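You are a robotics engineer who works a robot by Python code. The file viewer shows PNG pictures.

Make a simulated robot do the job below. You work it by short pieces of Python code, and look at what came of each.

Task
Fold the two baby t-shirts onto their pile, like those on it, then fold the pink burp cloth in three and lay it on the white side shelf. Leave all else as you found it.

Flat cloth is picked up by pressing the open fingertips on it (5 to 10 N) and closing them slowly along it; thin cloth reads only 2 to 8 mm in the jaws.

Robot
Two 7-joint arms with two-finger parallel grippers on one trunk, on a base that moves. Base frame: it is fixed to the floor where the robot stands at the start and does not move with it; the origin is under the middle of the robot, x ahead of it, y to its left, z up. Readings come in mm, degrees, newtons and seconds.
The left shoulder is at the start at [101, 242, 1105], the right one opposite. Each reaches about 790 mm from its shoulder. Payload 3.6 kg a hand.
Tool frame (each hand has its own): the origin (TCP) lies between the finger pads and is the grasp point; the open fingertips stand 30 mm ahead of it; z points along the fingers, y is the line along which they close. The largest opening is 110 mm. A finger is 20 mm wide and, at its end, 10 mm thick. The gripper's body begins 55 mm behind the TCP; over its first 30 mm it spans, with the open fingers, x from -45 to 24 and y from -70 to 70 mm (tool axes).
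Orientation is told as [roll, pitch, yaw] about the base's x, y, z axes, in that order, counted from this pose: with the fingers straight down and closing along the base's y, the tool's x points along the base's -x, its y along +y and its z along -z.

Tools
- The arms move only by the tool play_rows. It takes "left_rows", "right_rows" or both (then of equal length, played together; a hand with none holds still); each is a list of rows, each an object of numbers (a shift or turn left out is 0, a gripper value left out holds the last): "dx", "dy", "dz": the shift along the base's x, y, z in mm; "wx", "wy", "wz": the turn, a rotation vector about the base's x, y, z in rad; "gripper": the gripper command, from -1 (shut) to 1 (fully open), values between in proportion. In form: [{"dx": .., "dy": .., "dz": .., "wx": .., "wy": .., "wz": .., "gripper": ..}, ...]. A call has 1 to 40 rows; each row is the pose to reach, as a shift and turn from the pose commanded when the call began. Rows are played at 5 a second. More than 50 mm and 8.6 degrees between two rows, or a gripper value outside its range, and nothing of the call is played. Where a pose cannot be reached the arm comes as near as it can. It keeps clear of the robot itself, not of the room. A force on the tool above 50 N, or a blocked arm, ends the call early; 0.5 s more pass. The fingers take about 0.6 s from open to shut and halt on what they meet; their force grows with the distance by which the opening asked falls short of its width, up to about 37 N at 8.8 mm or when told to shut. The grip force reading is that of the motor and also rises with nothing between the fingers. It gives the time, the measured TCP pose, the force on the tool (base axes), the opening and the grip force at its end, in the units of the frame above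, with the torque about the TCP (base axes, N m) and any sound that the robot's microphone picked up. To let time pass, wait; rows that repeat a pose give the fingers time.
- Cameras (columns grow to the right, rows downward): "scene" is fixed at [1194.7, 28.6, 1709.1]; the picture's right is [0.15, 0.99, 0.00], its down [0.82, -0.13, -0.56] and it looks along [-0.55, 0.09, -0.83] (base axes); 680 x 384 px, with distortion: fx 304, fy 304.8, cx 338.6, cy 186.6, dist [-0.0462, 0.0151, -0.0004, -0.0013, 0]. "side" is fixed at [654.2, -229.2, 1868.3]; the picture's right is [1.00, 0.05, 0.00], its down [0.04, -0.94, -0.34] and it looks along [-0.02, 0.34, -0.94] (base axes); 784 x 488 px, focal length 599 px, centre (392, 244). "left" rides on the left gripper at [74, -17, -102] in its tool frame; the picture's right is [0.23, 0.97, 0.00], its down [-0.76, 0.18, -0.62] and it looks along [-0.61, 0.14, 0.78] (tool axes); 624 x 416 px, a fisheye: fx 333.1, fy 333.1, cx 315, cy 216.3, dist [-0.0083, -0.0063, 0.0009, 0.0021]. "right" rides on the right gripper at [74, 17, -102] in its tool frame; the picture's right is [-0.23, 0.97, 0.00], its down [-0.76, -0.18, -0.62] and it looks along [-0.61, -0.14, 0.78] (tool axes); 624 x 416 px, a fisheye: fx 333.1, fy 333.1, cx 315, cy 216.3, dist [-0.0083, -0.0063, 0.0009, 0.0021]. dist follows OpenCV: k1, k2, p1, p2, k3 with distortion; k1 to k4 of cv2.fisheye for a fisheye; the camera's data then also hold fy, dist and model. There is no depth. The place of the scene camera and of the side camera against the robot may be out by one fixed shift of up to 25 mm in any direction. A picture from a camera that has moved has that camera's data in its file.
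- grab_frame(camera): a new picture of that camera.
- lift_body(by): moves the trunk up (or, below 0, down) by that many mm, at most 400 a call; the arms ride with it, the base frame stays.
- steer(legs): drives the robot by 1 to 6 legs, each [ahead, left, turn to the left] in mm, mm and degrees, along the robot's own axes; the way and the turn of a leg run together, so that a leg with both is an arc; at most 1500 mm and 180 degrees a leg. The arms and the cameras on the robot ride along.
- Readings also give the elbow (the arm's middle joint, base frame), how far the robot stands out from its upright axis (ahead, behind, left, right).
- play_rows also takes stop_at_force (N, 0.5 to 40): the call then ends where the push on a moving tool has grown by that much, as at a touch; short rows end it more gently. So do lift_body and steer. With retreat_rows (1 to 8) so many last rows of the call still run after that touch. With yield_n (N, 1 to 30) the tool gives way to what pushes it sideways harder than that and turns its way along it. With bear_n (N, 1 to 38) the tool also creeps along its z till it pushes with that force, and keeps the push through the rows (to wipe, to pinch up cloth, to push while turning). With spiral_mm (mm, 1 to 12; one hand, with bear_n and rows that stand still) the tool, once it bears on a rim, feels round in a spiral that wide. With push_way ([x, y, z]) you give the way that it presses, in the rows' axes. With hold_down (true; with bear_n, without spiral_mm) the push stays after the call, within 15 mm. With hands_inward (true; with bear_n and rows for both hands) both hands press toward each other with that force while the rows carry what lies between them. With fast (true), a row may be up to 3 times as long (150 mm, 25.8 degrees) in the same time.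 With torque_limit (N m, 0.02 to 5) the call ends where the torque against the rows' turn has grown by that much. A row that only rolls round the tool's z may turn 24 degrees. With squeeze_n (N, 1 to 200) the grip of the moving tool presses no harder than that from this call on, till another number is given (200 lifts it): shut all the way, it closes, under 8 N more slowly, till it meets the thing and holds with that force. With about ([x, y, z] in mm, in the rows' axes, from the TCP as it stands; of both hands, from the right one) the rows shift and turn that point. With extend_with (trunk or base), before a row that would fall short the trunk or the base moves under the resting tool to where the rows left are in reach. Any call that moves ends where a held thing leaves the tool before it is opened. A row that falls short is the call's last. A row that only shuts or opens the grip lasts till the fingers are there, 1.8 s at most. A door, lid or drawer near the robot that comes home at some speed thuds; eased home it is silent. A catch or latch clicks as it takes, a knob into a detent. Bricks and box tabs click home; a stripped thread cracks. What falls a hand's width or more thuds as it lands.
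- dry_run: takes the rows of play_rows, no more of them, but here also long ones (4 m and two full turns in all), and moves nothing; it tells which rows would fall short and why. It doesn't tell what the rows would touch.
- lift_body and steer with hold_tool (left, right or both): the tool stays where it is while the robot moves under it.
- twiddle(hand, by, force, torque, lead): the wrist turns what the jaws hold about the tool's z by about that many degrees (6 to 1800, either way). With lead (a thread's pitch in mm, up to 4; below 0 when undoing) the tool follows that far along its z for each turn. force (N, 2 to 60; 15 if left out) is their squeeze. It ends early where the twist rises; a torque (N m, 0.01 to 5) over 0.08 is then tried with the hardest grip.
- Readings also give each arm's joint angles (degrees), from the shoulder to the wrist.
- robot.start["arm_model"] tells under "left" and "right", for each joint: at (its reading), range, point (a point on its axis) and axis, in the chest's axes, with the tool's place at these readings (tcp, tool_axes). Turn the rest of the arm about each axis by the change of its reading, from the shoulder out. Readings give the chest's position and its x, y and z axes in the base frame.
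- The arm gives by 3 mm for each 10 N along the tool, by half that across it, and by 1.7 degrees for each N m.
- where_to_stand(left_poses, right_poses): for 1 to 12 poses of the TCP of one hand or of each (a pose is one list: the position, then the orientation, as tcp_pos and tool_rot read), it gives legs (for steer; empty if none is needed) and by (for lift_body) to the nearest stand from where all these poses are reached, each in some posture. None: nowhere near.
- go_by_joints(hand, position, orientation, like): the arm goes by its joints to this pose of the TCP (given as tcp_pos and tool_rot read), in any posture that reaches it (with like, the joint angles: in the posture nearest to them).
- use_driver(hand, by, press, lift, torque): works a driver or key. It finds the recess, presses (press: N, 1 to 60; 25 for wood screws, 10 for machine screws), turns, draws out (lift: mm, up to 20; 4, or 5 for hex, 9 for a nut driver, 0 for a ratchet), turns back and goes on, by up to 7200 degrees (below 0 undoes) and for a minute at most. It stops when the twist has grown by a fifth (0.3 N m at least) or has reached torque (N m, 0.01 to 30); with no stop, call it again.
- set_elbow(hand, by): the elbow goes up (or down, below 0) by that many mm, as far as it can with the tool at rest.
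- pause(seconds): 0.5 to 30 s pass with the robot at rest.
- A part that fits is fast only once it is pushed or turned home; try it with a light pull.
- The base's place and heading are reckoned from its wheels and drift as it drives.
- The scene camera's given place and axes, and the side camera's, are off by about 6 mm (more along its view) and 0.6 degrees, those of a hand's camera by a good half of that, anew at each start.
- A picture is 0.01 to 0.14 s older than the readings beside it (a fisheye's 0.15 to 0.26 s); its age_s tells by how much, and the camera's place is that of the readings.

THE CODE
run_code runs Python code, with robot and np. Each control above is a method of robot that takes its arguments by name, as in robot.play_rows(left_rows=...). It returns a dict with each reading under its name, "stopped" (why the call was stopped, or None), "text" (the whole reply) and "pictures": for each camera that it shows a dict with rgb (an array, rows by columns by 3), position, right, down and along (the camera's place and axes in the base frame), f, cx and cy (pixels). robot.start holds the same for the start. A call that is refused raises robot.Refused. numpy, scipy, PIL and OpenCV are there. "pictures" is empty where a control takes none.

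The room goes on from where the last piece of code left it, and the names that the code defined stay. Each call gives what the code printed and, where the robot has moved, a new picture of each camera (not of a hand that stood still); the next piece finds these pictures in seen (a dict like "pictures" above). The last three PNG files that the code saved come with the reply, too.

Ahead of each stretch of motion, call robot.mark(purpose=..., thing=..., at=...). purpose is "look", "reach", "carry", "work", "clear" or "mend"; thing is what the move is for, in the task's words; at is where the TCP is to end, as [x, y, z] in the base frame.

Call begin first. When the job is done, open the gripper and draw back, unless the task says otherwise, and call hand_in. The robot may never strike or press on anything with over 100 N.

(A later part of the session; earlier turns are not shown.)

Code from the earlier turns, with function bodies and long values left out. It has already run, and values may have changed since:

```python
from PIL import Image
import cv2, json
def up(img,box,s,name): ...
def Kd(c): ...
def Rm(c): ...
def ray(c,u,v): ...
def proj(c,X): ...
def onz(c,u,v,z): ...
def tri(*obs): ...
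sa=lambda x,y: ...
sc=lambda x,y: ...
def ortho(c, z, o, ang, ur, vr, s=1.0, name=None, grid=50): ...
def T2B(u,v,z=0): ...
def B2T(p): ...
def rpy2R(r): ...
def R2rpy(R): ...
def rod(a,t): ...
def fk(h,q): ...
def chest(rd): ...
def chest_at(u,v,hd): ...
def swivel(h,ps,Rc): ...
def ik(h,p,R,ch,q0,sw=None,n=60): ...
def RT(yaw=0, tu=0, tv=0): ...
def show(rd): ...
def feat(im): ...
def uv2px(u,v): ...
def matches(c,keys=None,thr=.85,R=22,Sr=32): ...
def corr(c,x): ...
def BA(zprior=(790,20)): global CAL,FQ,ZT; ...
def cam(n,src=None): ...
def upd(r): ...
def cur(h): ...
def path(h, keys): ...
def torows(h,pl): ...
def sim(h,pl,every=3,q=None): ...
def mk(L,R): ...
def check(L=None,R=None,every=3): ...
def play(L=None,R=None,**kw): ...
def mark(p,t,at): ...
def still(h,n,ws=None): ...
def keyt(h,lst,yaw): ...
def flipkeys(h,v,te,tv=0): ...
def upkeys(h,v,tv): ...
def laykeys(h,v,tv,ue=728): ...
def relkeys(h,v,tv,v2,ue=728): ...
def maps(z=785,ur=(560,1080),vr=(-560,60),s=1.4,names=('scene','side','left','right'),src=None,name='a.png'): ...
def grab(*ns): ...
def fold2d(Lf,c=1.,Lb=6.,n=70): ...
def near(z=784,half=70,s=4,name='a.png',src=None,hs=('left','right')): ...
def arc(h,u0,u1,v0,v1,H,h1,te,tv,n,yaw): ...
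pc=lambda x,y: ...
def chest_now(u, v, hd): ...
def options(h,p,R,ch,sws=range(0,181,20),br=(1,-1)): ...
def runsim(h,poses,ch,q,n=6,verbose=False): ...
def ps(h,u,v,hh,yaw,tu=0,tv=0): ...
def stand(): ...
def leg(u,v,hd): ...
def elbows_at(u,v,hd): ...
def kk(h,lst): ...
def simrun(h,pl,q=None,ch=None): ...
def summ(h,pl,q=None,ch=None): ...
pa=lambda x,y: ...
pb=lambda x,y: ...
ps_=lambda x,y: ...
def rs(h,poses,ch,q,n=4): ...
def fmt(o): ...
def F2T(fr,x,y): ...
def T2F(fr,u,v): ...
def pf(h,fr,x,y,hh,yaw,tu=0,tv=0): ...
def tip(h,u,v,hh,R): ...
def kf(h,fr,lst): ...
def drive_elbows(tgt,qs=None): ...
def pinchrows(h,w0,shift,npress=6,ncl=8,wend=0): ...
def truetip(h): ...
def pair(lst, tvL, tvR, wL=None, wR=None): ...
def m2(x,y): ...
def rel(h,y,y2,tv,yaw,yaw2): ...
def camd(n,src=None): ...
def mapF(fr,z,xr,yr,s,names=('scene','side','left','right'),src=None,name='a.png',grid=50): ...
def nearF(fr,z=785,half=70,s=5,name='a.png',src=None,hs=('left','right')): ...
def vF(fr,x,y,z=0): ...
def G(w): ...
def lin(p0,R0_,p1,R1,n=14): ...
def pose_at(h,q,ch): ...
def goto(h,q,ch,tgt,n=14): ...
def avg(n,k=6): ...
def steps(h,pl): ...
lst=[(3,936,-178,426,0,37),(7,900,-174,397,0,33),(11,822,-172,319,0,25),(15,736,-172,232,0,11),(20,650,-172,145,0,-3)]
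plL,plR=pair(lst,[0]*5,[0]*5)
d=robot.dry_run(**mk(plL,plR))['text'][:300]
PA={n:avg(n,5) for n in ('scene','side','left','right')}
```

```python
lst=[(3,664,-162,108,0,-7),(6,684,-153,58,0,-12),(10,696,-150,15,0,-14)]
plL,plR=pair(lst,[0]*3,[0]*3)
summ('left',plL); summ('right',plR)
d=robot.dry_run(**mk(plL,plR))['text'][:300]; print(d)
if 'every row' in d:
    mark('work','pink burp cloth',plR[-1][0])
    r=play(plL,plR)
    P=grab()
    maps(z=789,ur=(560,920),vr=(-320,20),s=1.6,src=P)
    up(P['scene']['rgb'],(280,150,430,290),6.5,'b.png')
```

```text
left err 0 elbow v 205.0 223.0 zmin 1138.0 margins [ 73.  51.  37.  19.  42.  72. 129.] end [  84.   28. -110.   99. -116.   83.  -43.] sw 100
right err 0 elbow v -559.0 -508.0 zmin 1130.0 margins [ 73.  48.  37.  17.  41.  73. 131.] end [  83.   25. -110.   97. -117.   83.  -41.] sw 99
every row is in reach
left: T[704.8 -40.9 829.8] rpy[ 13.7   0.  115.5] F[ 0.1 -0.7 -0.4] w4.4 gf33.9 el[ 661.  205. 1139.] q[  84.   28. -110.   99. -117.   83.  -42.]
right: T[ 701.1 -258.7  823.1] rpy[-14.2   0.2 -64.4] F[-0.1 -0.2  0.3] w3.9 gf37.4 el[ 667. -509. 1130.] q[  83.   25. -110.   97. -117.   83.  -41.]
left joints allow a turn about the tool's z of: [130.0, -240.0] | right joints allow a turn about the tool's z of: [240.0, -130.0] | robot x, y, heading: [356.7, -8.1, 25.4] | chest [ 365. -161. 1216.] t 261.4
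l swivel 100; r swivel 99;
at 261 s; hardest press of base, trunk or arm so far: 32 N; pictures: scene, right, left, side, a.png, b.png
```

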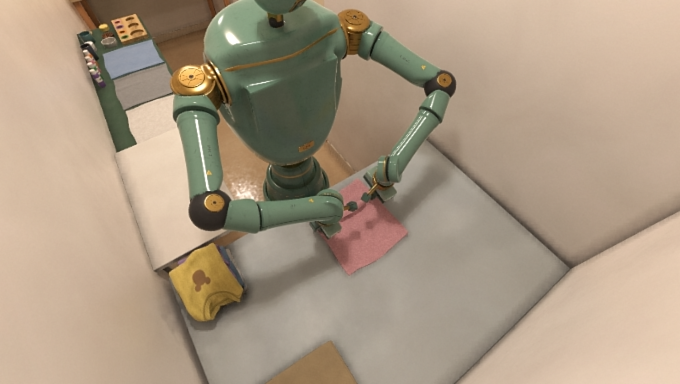

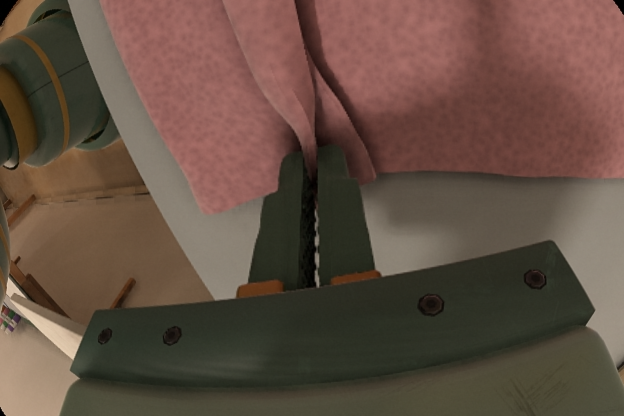

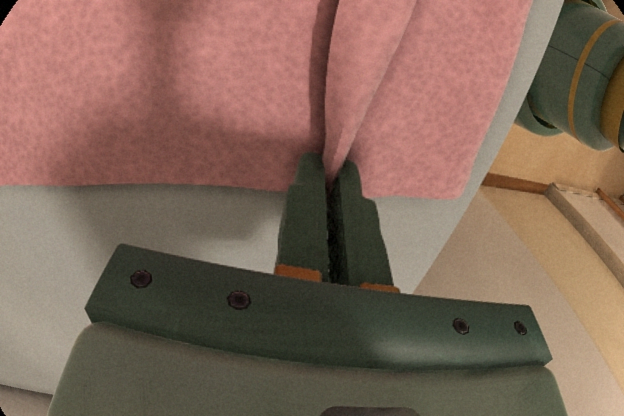

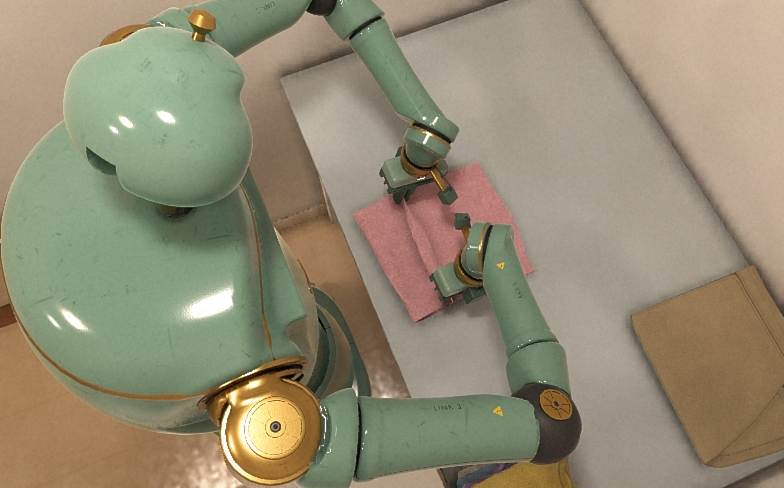

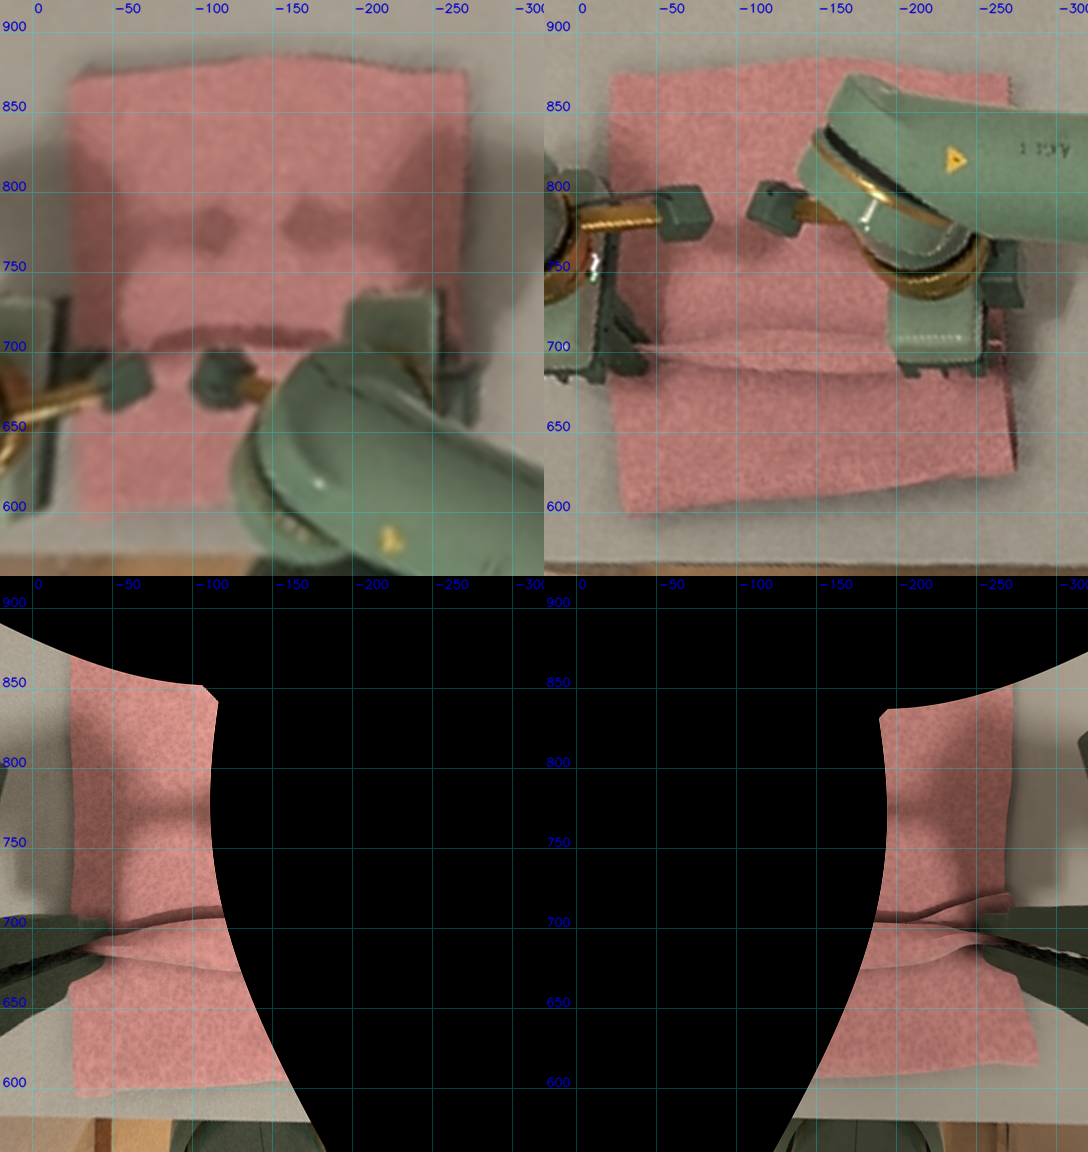

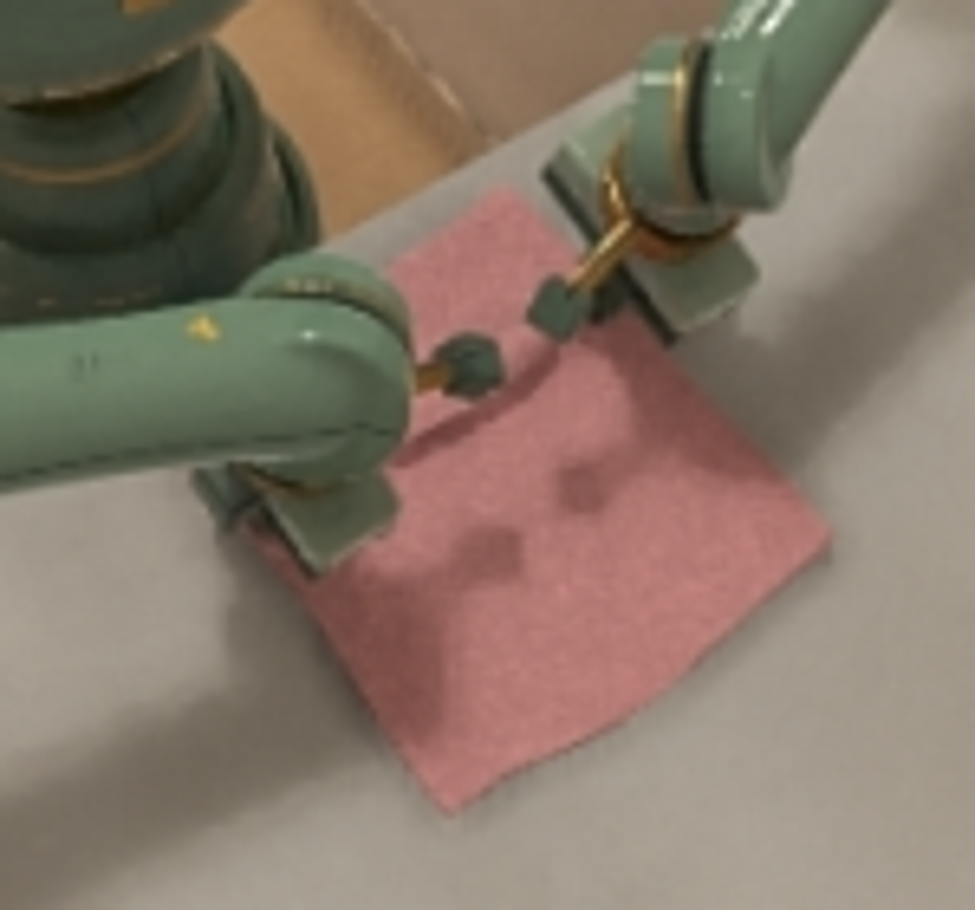

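```python
PA={n:avg(n,5) for n in ('left','right')}
Image.fromarray(np.hstack([cv2.resize(PA['left']['rgb'][0:230,260:480],None,fx=3.3,fy=3.3,interpolation=cv2.INTER_CUBIC),cv2.resize(PA['right']['rgb'][0:230,180:400],None,fx=3.3,fy=3.3,interpolation=cv2.INTER_CUBIC)])).save('a.png')
up(P['side']['rgb'],(340,170,500,340),6,'c.png')
```

```text
at 261 s; hardest press of base, trunk or arm so far: 32 N; pictures: a.png, c.png
```

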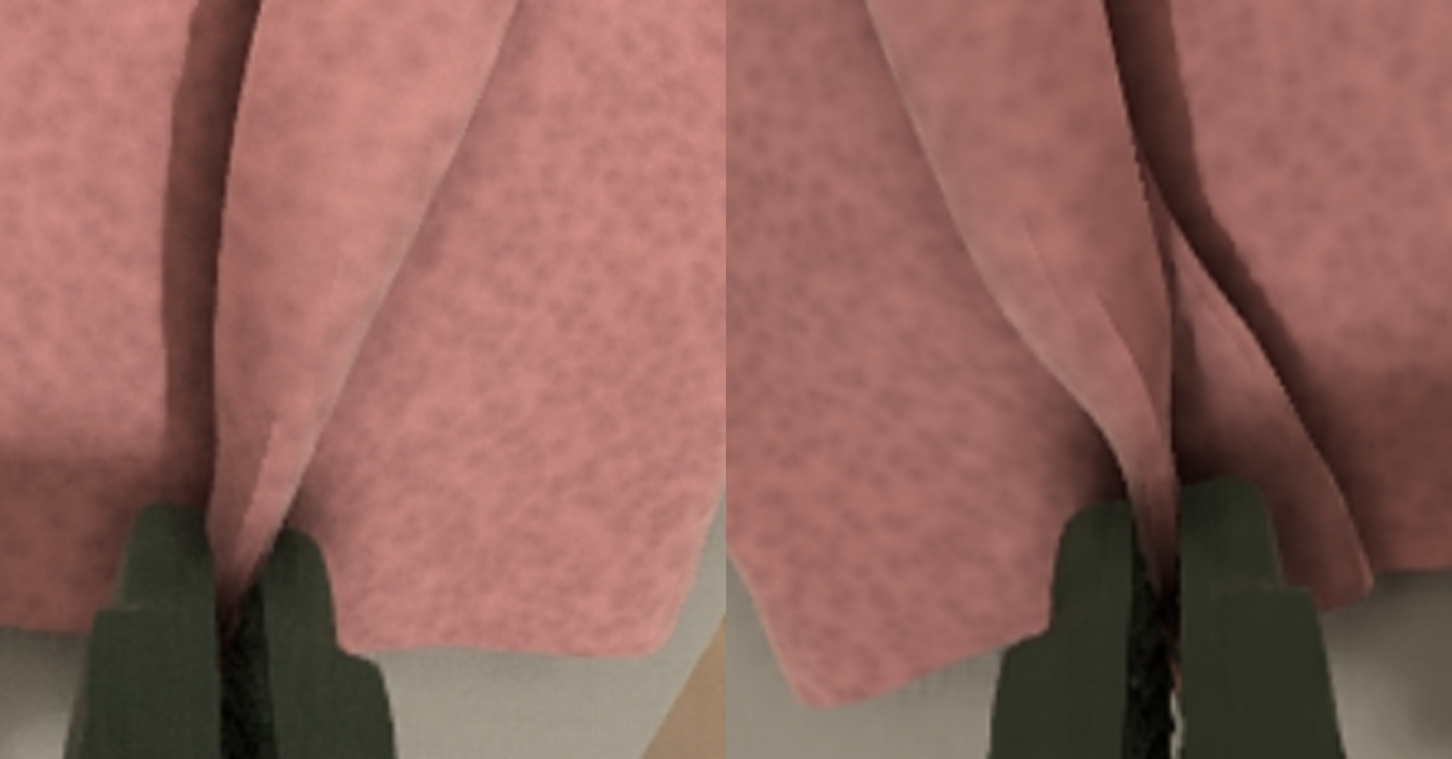

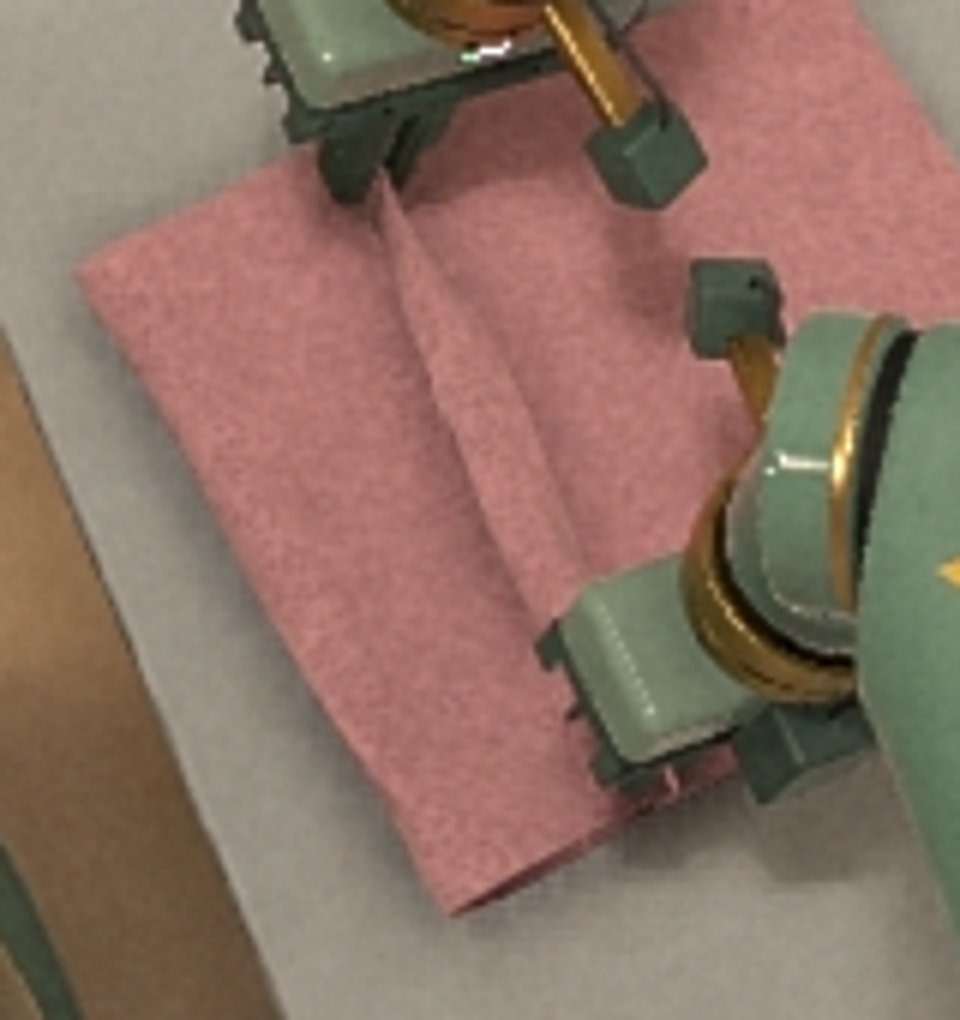

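```python
lst=[(4,664,-150,100,-2,-14),(8,618,-150,100,-3,-14),(12,664,-150,76,-1,-14),(15,688,-150,42,0,-14),(18,697,-150,15,0,-14)]
plL,plR=pair(lst,[0]*5,[0]*5)
summ('left',plL); summ('right',plR)
d=robot.dry_run(**mk(plL,plR))['text'][:300]; print(d)
```

```text
left err 0 elbow v 204.0 232.0 zmin 1138.0 margins [ 77.  51.  37.  21.  47.  73. 129.] end [  84.   28. -110.   99. -116.   83.  -43.] sw 100
right err 0 elbow v -541.0 -508.0 zmin 1131.0 margins [ 79.  48.  37.  20.  45.  74. 131.] end [  83.   25. -110.   97. -117.   83.  -41.] sw 99
every row is in reach
at 261 s; hardest press of base, trunk or arm so far: 32 N; pictures: scene, side
```

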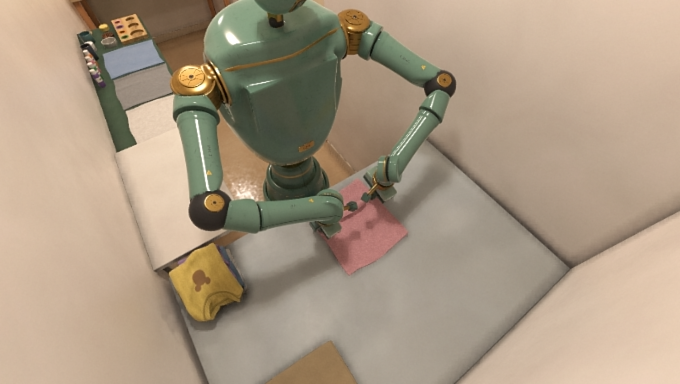

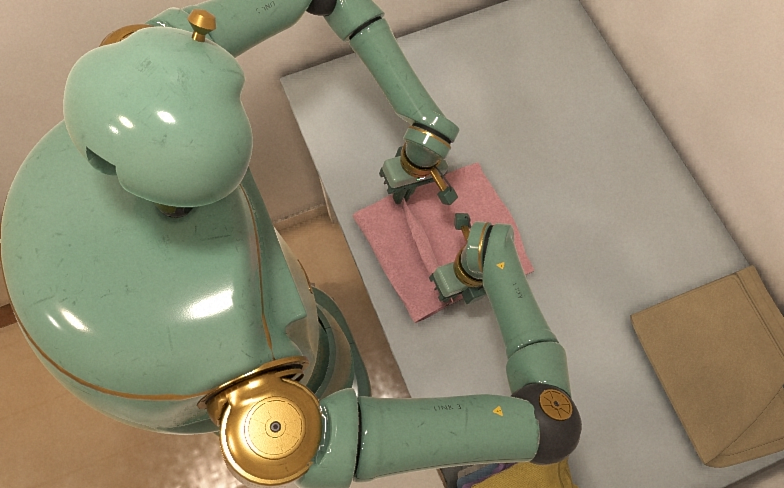

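```python
lst=[(4,662,-150,98,-2,-14),(8,613,-150,90,-3,-14),(12,662,-150,74,-1,-14),(15,688,-150,42,0,-14),(18,697,-150,15,0,-14)]
plL,plR=pair(lst,[0]*5,[0]*5)
summ('left',plL); summ('right',plR)
d=robot.dry_run(**mk(plL,plR))['text'][:300]; print(d)
if 'every row' in d:
    mark('mend','pink burp cloth',plR[-1][0])
    r=play(plL,plR)
    P=grab()
    maps(z=789,ur=(560,920),vr=(-320,20),s=1.6,src=P)
    Image.fromarray(np.hstack([cv2.resize(P['left']['rgb'][0:230,260:480],None,fx=3,fy=3,interpolation=cv2.INTER_CUBIC),cv2.resize(P['right']['rgb'][0:230,180:400],None,fx=3,fy=3,interpolation=cv2.INTER_CUBIC)])).save('b.png')
```

```text
left err 0 elbow v 204.0 231.0 zmin 1138.0 margins [ 77.  51.  37.  21.  45.  74. 129.] end [  84.   28. -110.   99. -116.   83.  -43.] sw 100
right err 0 elbow v -540.0 -508.0 zmin 1131.0 margins [ 79.  48.  37.  20.  43.  74. 131.] end [  83.   25. -110.   97. -117.   83.  -41.] sw 99
every row is in reach
left: T[705.4 -41.6 829.2] rpy[ 14.4   0.  115.4] F[ 0.1 -0.6 -0.5] w4.4 gf33.9 el[ 662.  203. 1138.] q[  84.   28. -110.   98. -116.   83.  -44.]
right: T[ 702.6 -258.4  823.7] rpy[-13.7  -0.2 -64.9] F[-0.2 -0.5  1.8] w3.9 gf36.8 el[ 668. -508. 1132.] q[  83.   25. -110.   97. -117.   83.  -40.]
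left joints allow a turn about the tool's z of: [130.0, -240.0] | right joints allow a turn about the tool's z of: [240.0, -130.0] | robot x, y, heading: [356.7, -8.1, 25.4] | chest [ 365. -161. 1216.] t 265.4
l swivel 100; r swivel 99;
at 265 s; hardest press of base, trunk or arm so far: 32 N; pictures: scene, side, a.png, b.png
```

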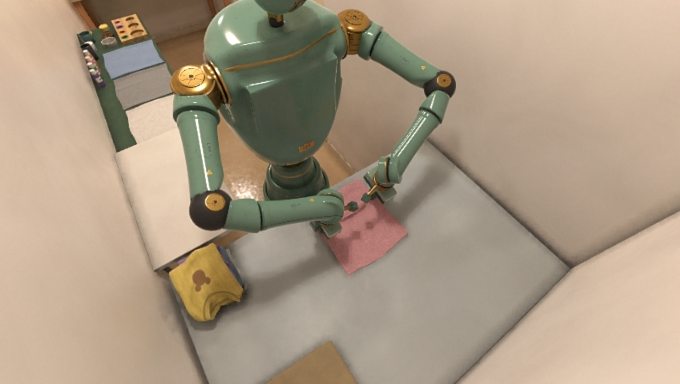

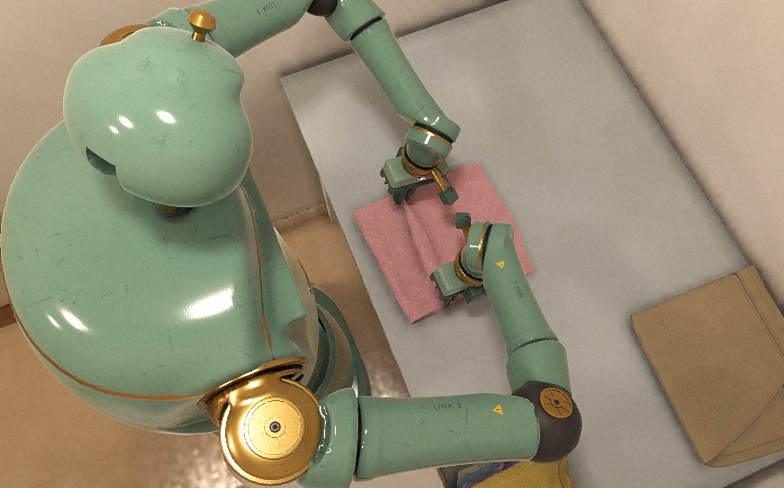

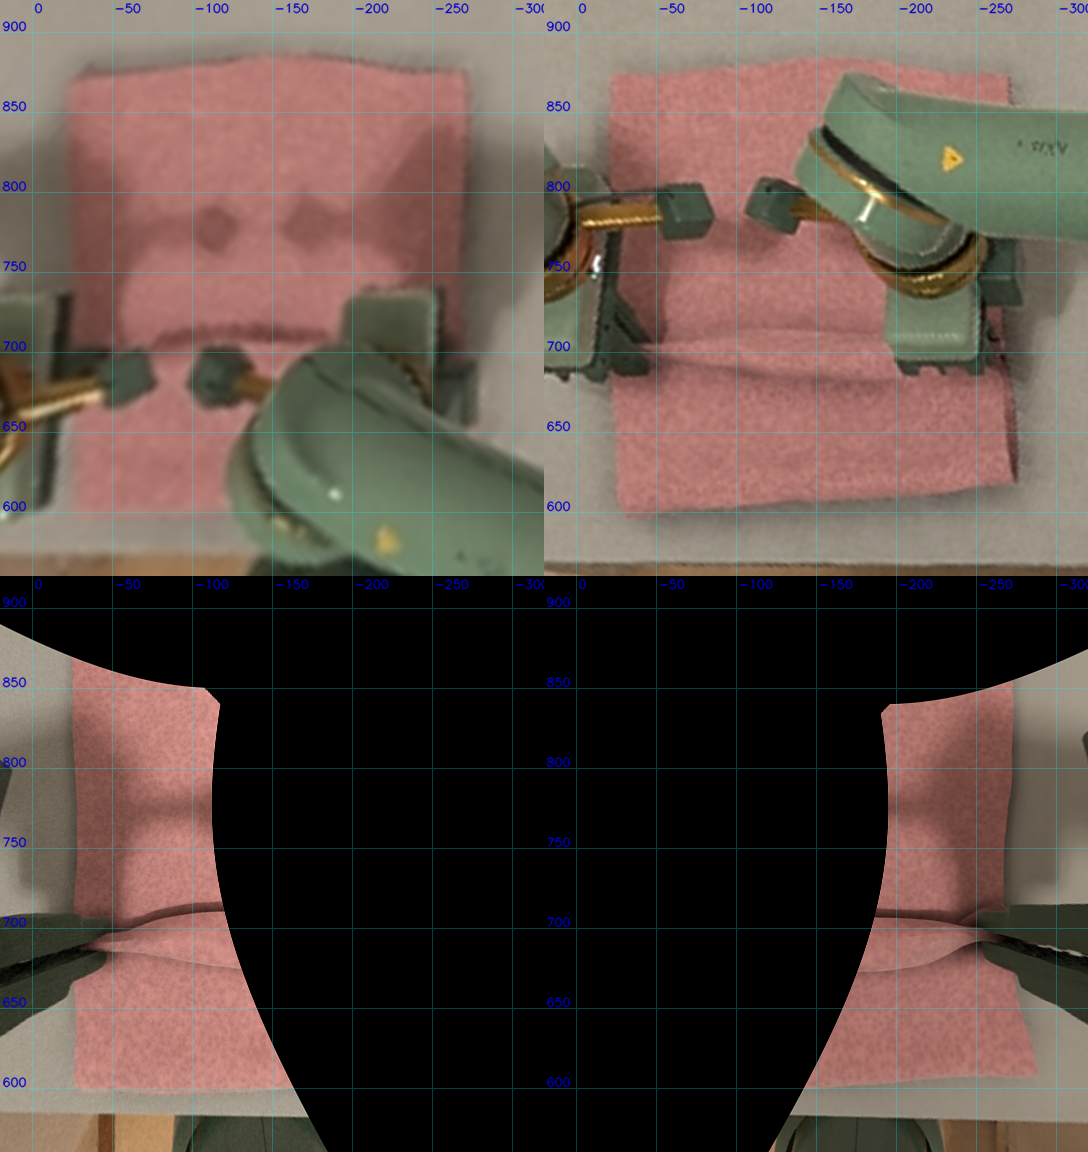

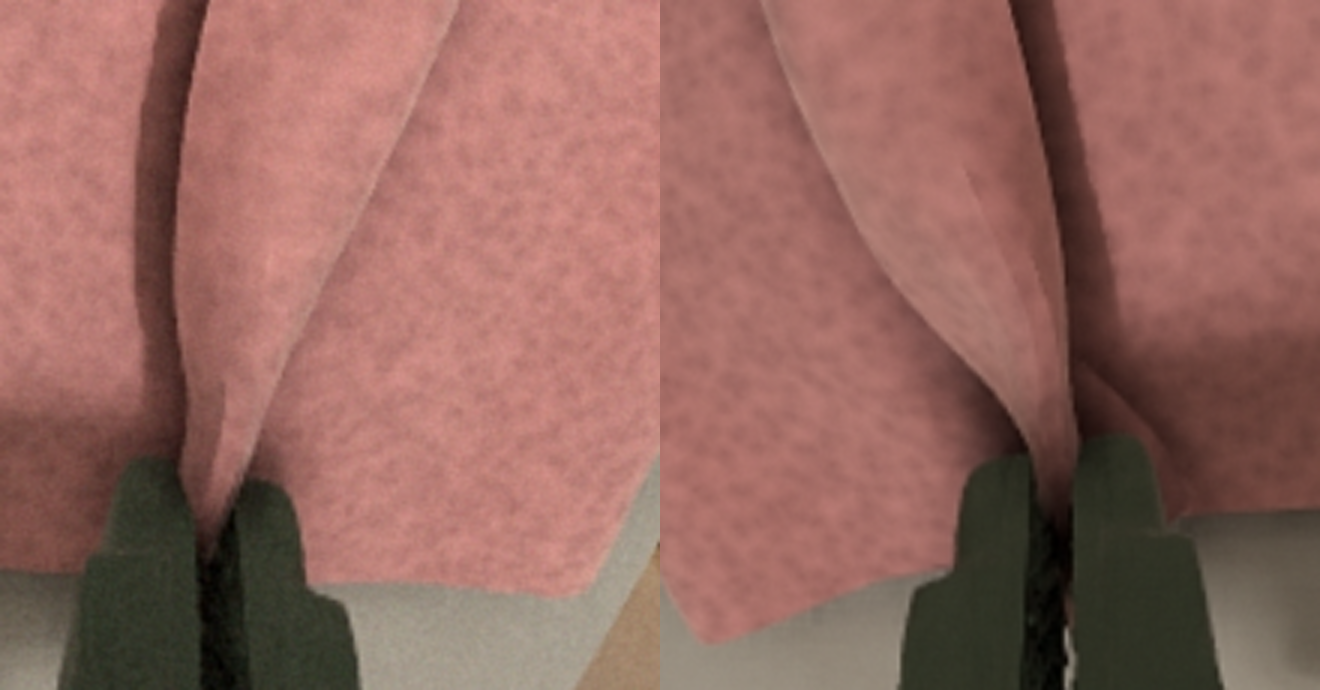

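```python
lst=[(3,668,-150,88,0,-14),(6,626,-150,136,0,-14),(9,596,-150,112,-1,-14),(11,594,-150,92,-1,-14),(15,646,-150,82,0,-14),(18,684,-150,48,0,-14),(21,696,-150,15,0,-14)]
plL,plR=pair(lst,[0]*7,[0]*7)
summ('left',plL); summ('right',plR); print(steps('left',plL))
d=robot.dry_run(**mk(plL,plR))['text'][:300]; print(d)
if 'every row' in d:
    mark('mend','pink burp cloth',plR[-1][0])
    r=play(plL,plR)
    P=grab()
    maps(z=789,ur=(560,920),vr=(-320,20),s=1.6,src=P)
    Image.fromarray(np.hstack([cv2.resize(P['left']['rgb'][0:230,260:480],None,fx=3,fy=3,interpolation=cv2.INTER_CUBIC),cv2.resize(P['right']['rgb'][0:230,180:400],None,fx=3,fy=3,interpolation=cv2.INTER_CUBIC)])).save('b.png')
```

```text
left err 0 elbow v 204.0 240.0 zmin 1139.0 margins [ 74.  51.  36.  15.  43.  71. 129.] end [  84.   28. -111.   99. -116.   83.  -43.] sw 100
right err 0 elbow v -541.0 -508.0 zmin 1132.0 margins [ 75.  48.  36.  16.  42.  71. 131.] end [  83.   25. -111.   97. -116.   82.  -41.] sw 99
29.0
every row is in reach
left: T[703.6 -41.5 829.1] rpy[ 13.9   0.  115.5] F[-0.1 -0.4 -0.5] w4.4 gf34.2 el[ 662.  205. 1138.] q[  84.   28. -111.   99. -116.   83.  -42.]
right: T[ 701.3 -258.4  822.7] rpy[-13.9  -0.1 -64.2] F[-0.  -0.5  0.3] w3.9 gf37.7 el[ 668. -508. 1133.] q[  83.   24. -111.   97. -116.   82.  -41.]
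left joints allow a turn about the tool's z of: [130.0, -240.0] | right joints allow a turn about the tool's z of: [240.0, -130.0] | robot x, y, heading: [356.7, -8.1, 25.4] | chest [ 365. -161. 1216.] t 270.1
l swivel 100; r swivel 99;
at 270 s; hardest press of base, trunk or arm so far: 32 N; pictures: scene, side, a.png, b.png
```

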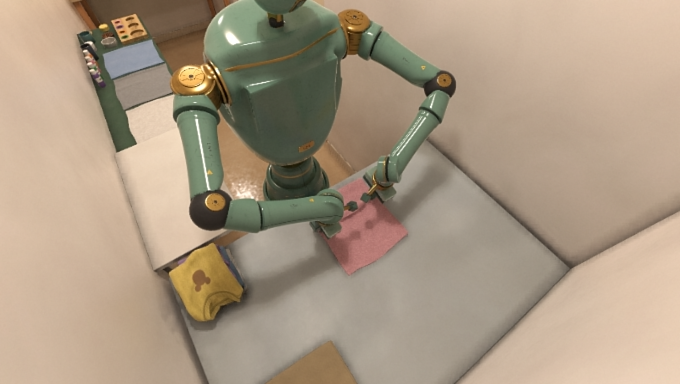

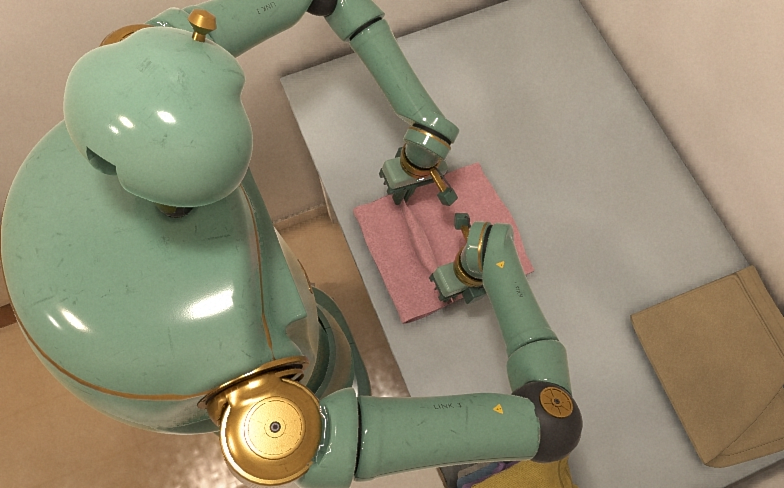

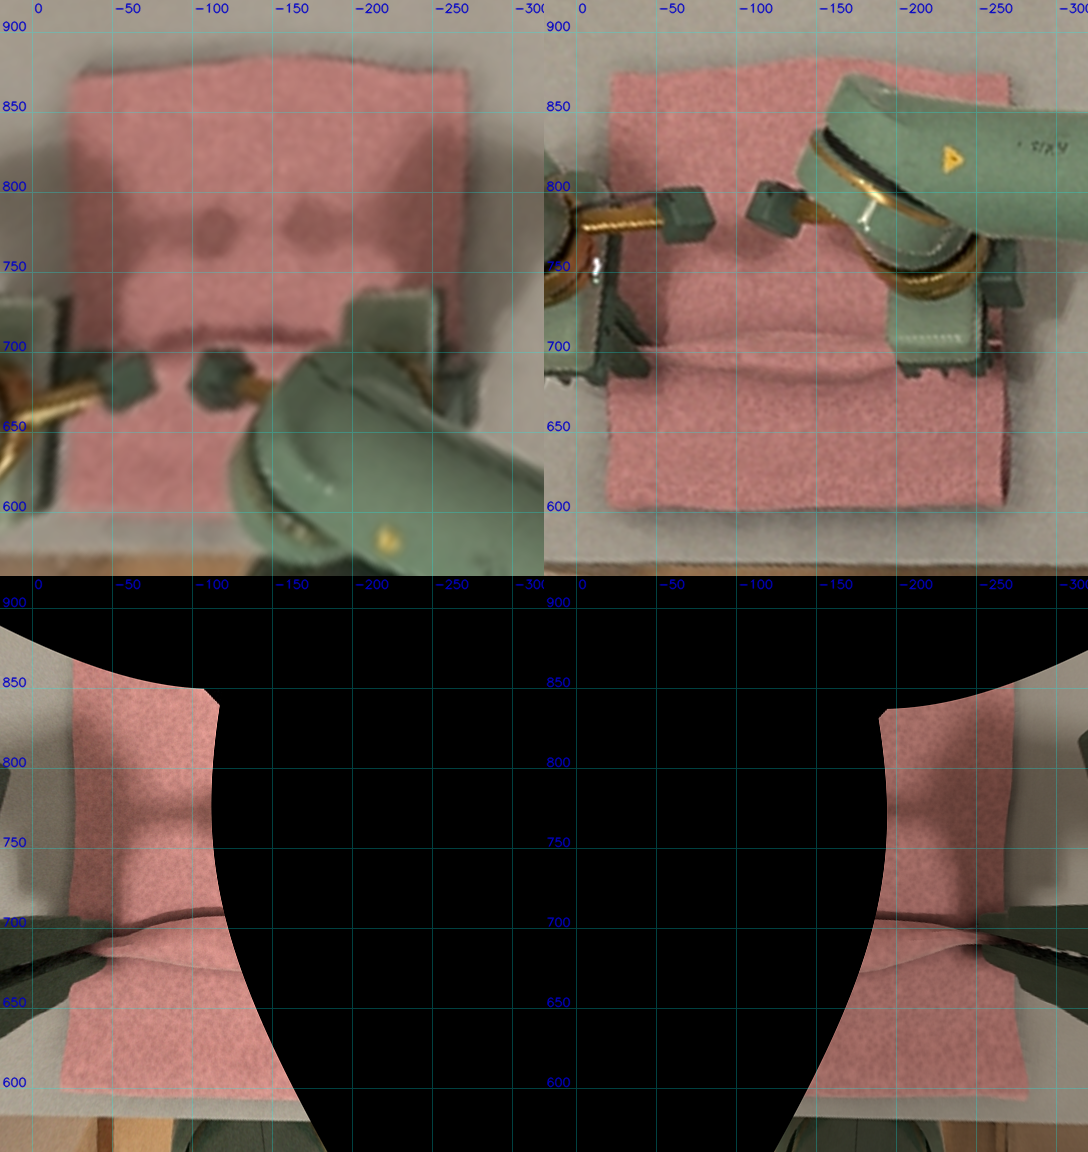

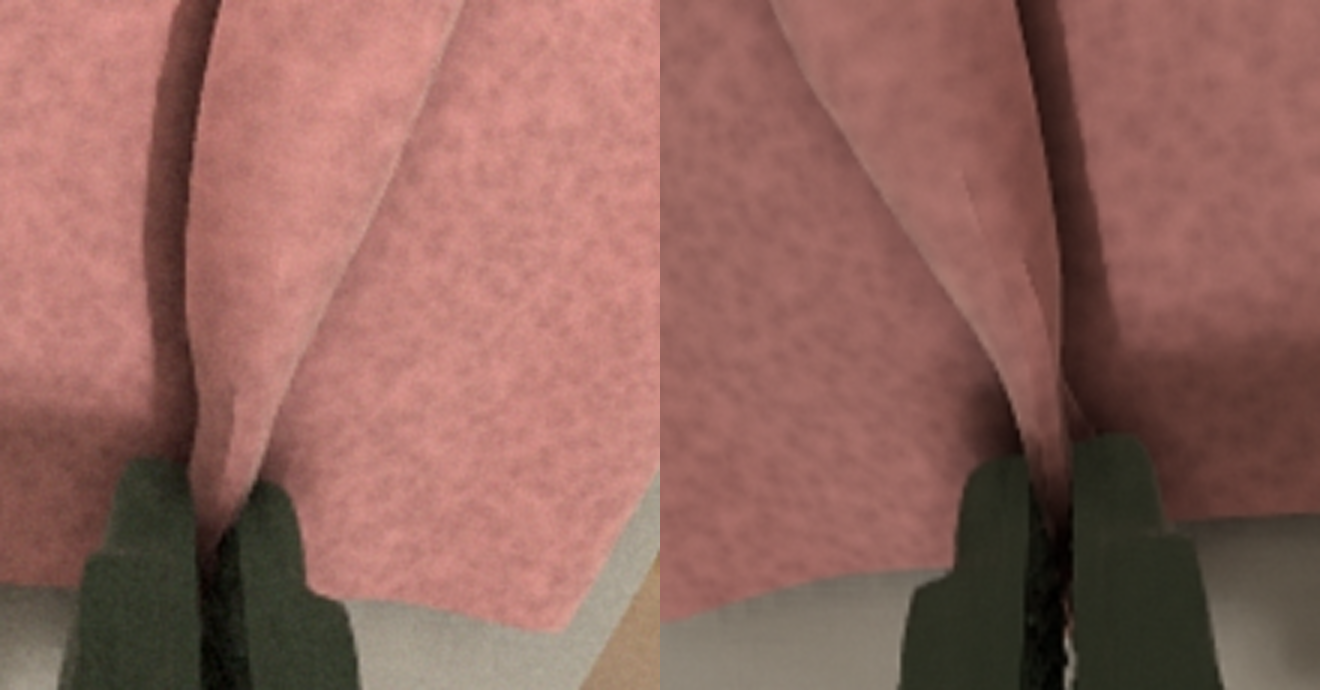

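```python
lst=[(2,703,-150,17,0,-12),(5,717,-150,20,0,-6)]
plL,plR=pair(lst,[0]*2,[0]*2)
ws=[10,19,28,37,46]
plL=[(p,R,w) for (p,R,_),w in zip(plL,ws)]; plR=[(p,R,w) for (p,R,_),w in zip(plR,ws)]
mark('clear','pink burp cloth',plR[-1][0])
r=play(plL,plR)
P=grab()
maps(z=789,ur=(560,920),vr=(-320,20),s=1.6,src=P)
Image.fromarray(np.hstack([cv2.resize(P['left']['rgb'][0:250,220:460],None,fx=2.8,fy=2.8,interpolation=cv2.INTER_CUBIC),cv2.resize(P['right']['rgb'][0:250,180:420],None,fx=2.8,fy=2.8,interpolation=cv2.INTER_CUBIC)])).save('b.png')
```

```text
left: T[721.5 -42.1 835.9] rpy[  6.   -0.2 115.3] F[-0.  -0.3 -0.3] w46.5 gf0.1 el[ 662.  208. 1147.] q[  86.   29. -111.  102. -123.   81.  -37.]
right: T[ 717.9 -258.6  828.5] rpy[ -6.4  -0.1 -64.6] F[ 0.1 -0.7 -0.6] w46.2 gf0.0 el[ 668. -511. 1140.] q[  85.   25. -111.  100. -123.   80.  -35.]
left joints allow a turn about the tool's z of: [140.0, -240.0] | right joints allow a turn about the tool's z of: [230.0, -140.0] | robot x, y, heading: [356.7, -8.1, 25.4] | chest [ 365. -161. 1216.] t 271.6
l swivel 101; r swivel 100;
at 272 s; hardest press of base, trunk or arm so far: 32 N; pictures: scene, right, left, side, a.png, b.png
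```

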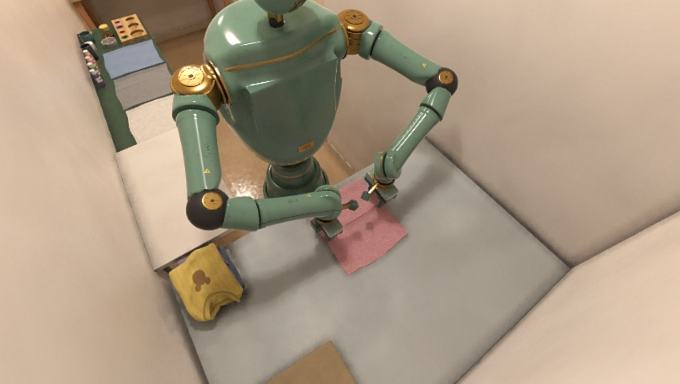

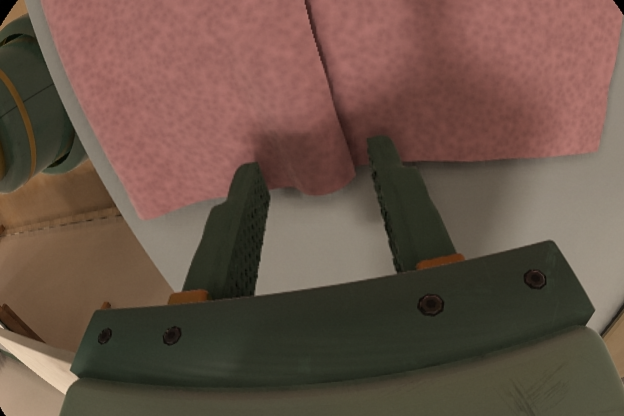

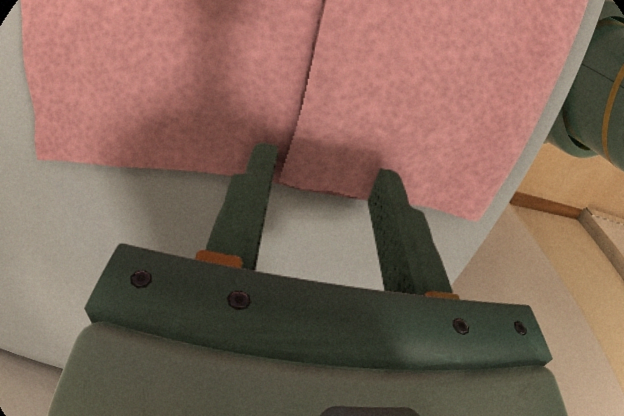

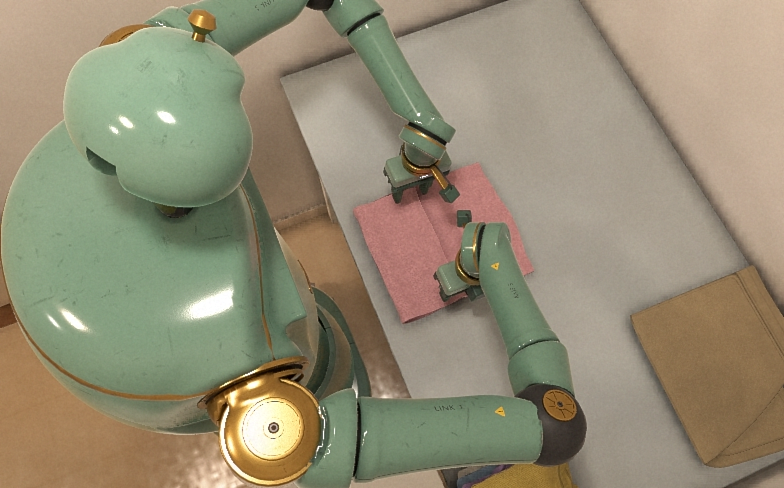

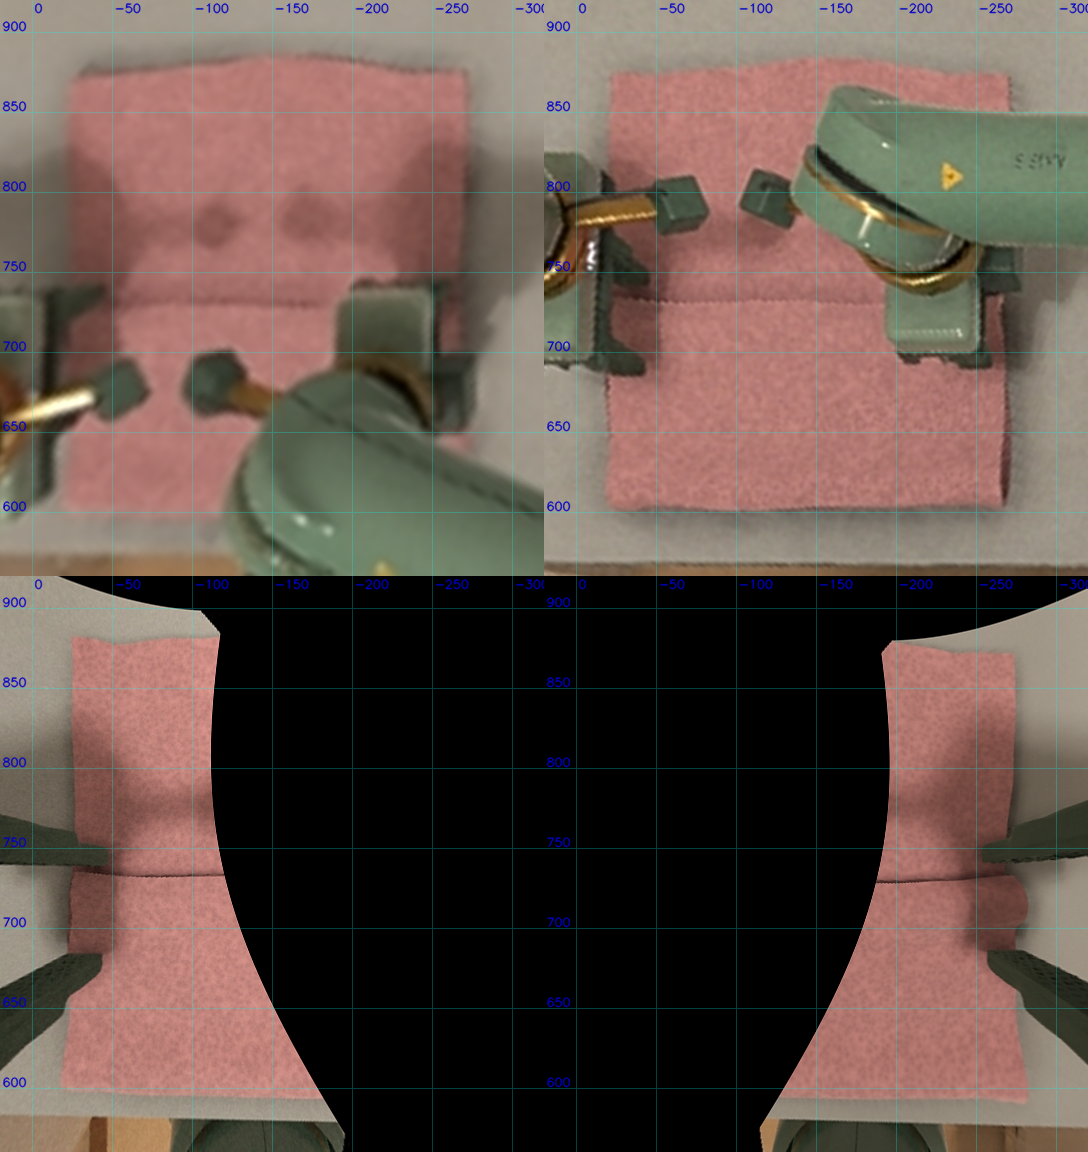

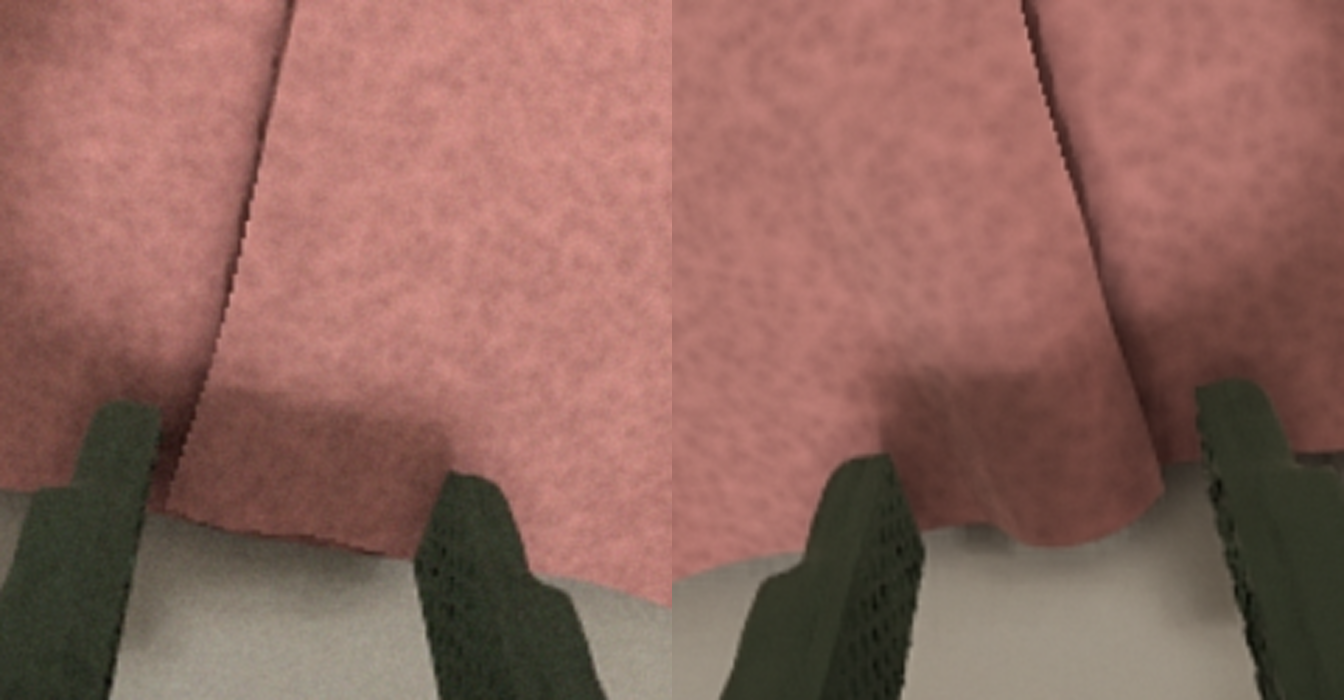

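```python
plL=kk('left',[(2,735,-41,42,90,-5,0,46),(6,842,-40,42,90,-2.3,0,46),(8,862,-40,22,90,-2.3,0,46)])
plR=kk('right',[(2,733,-259,42,-90,-5,0,46),(6,835,-259,42,-90,-2.3,0,46),(8,854,-259,22,-90,-2.3,0,46)])
summ('left',plL); summ('right',plR)
d=robot.dry_run(**mk(plL,plR))['text'][:300]; print(d)
if 'every row' in d:
    mark('reach','pink burp cloth',plR[-1][0])
    r=play(plL,plR)
    P=grab()
    near(z=785,half=50,s=6,src=P)
    Image.fromarray(np.hstack([cv2.resize(P['left']['rgb'][0:250,220:460],None,fx=2.8,fy=2.8,interpolation=cv2.INTER_CUBIC),cv2.resize(P['right']['rgb'][0:250,180:420],None,fx=2.8,fy=2.8,interpolation=cv2.INTER_CUBIC)])).save('b.png')
    print(truetip('left'),truetip('right'))
```

```text
left err 0 elbow v 145.0 210.0 zmin 1144.0 margins [ 81.  40.  36.  41.  42.  82. 109.] end [  86.   17. -108.   66. -113.   80.  -63.] sw 103
right err 0 elbow v -513.0 -455.0 zmin 1139.0 margins [ 82.  38.  36.  43.  42.  82. 113.] end [  85.   15. -108.   66. -113.   79.  -59.] sw 102
every row is in reach
left: T[864.2 -39.6 837. ] rpy[  2.5   0.1 115.3] F[ 0.  -0.4 -0.1] w46.5 gf0.0 el[ 683.  146. 1144.] q[  86.   17. -108.   66. -112.   80.  -63.]
right: T[ 853.7 -259.   830. ] rpy[ -2.4   0.3 -64.6] F[-0.6 -0.6  0. ] w46.2 gf0.0 el[ 684. -455. 1139.] q[  85.   15. -108.   66. -113.   79.  -59.]
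left joints allow a turn about the tool's z of: [110.0, -250.0] | right joints allow a turn about the tool's z of: [250.0, -110.0] | robot x, y, heading: [356.7, -8.1, 25.4] | chest [ 365. -161. 1216.] t 273.7
l swivel 103; r swivel 102; 
[861.9 -39.7 807.1] [ 854.5 -258.9  799.9]
at 274 s; hardest press of base, trunk or arm so far: 32 N; pictures: scene, right, left, side, a.png, b.png
```

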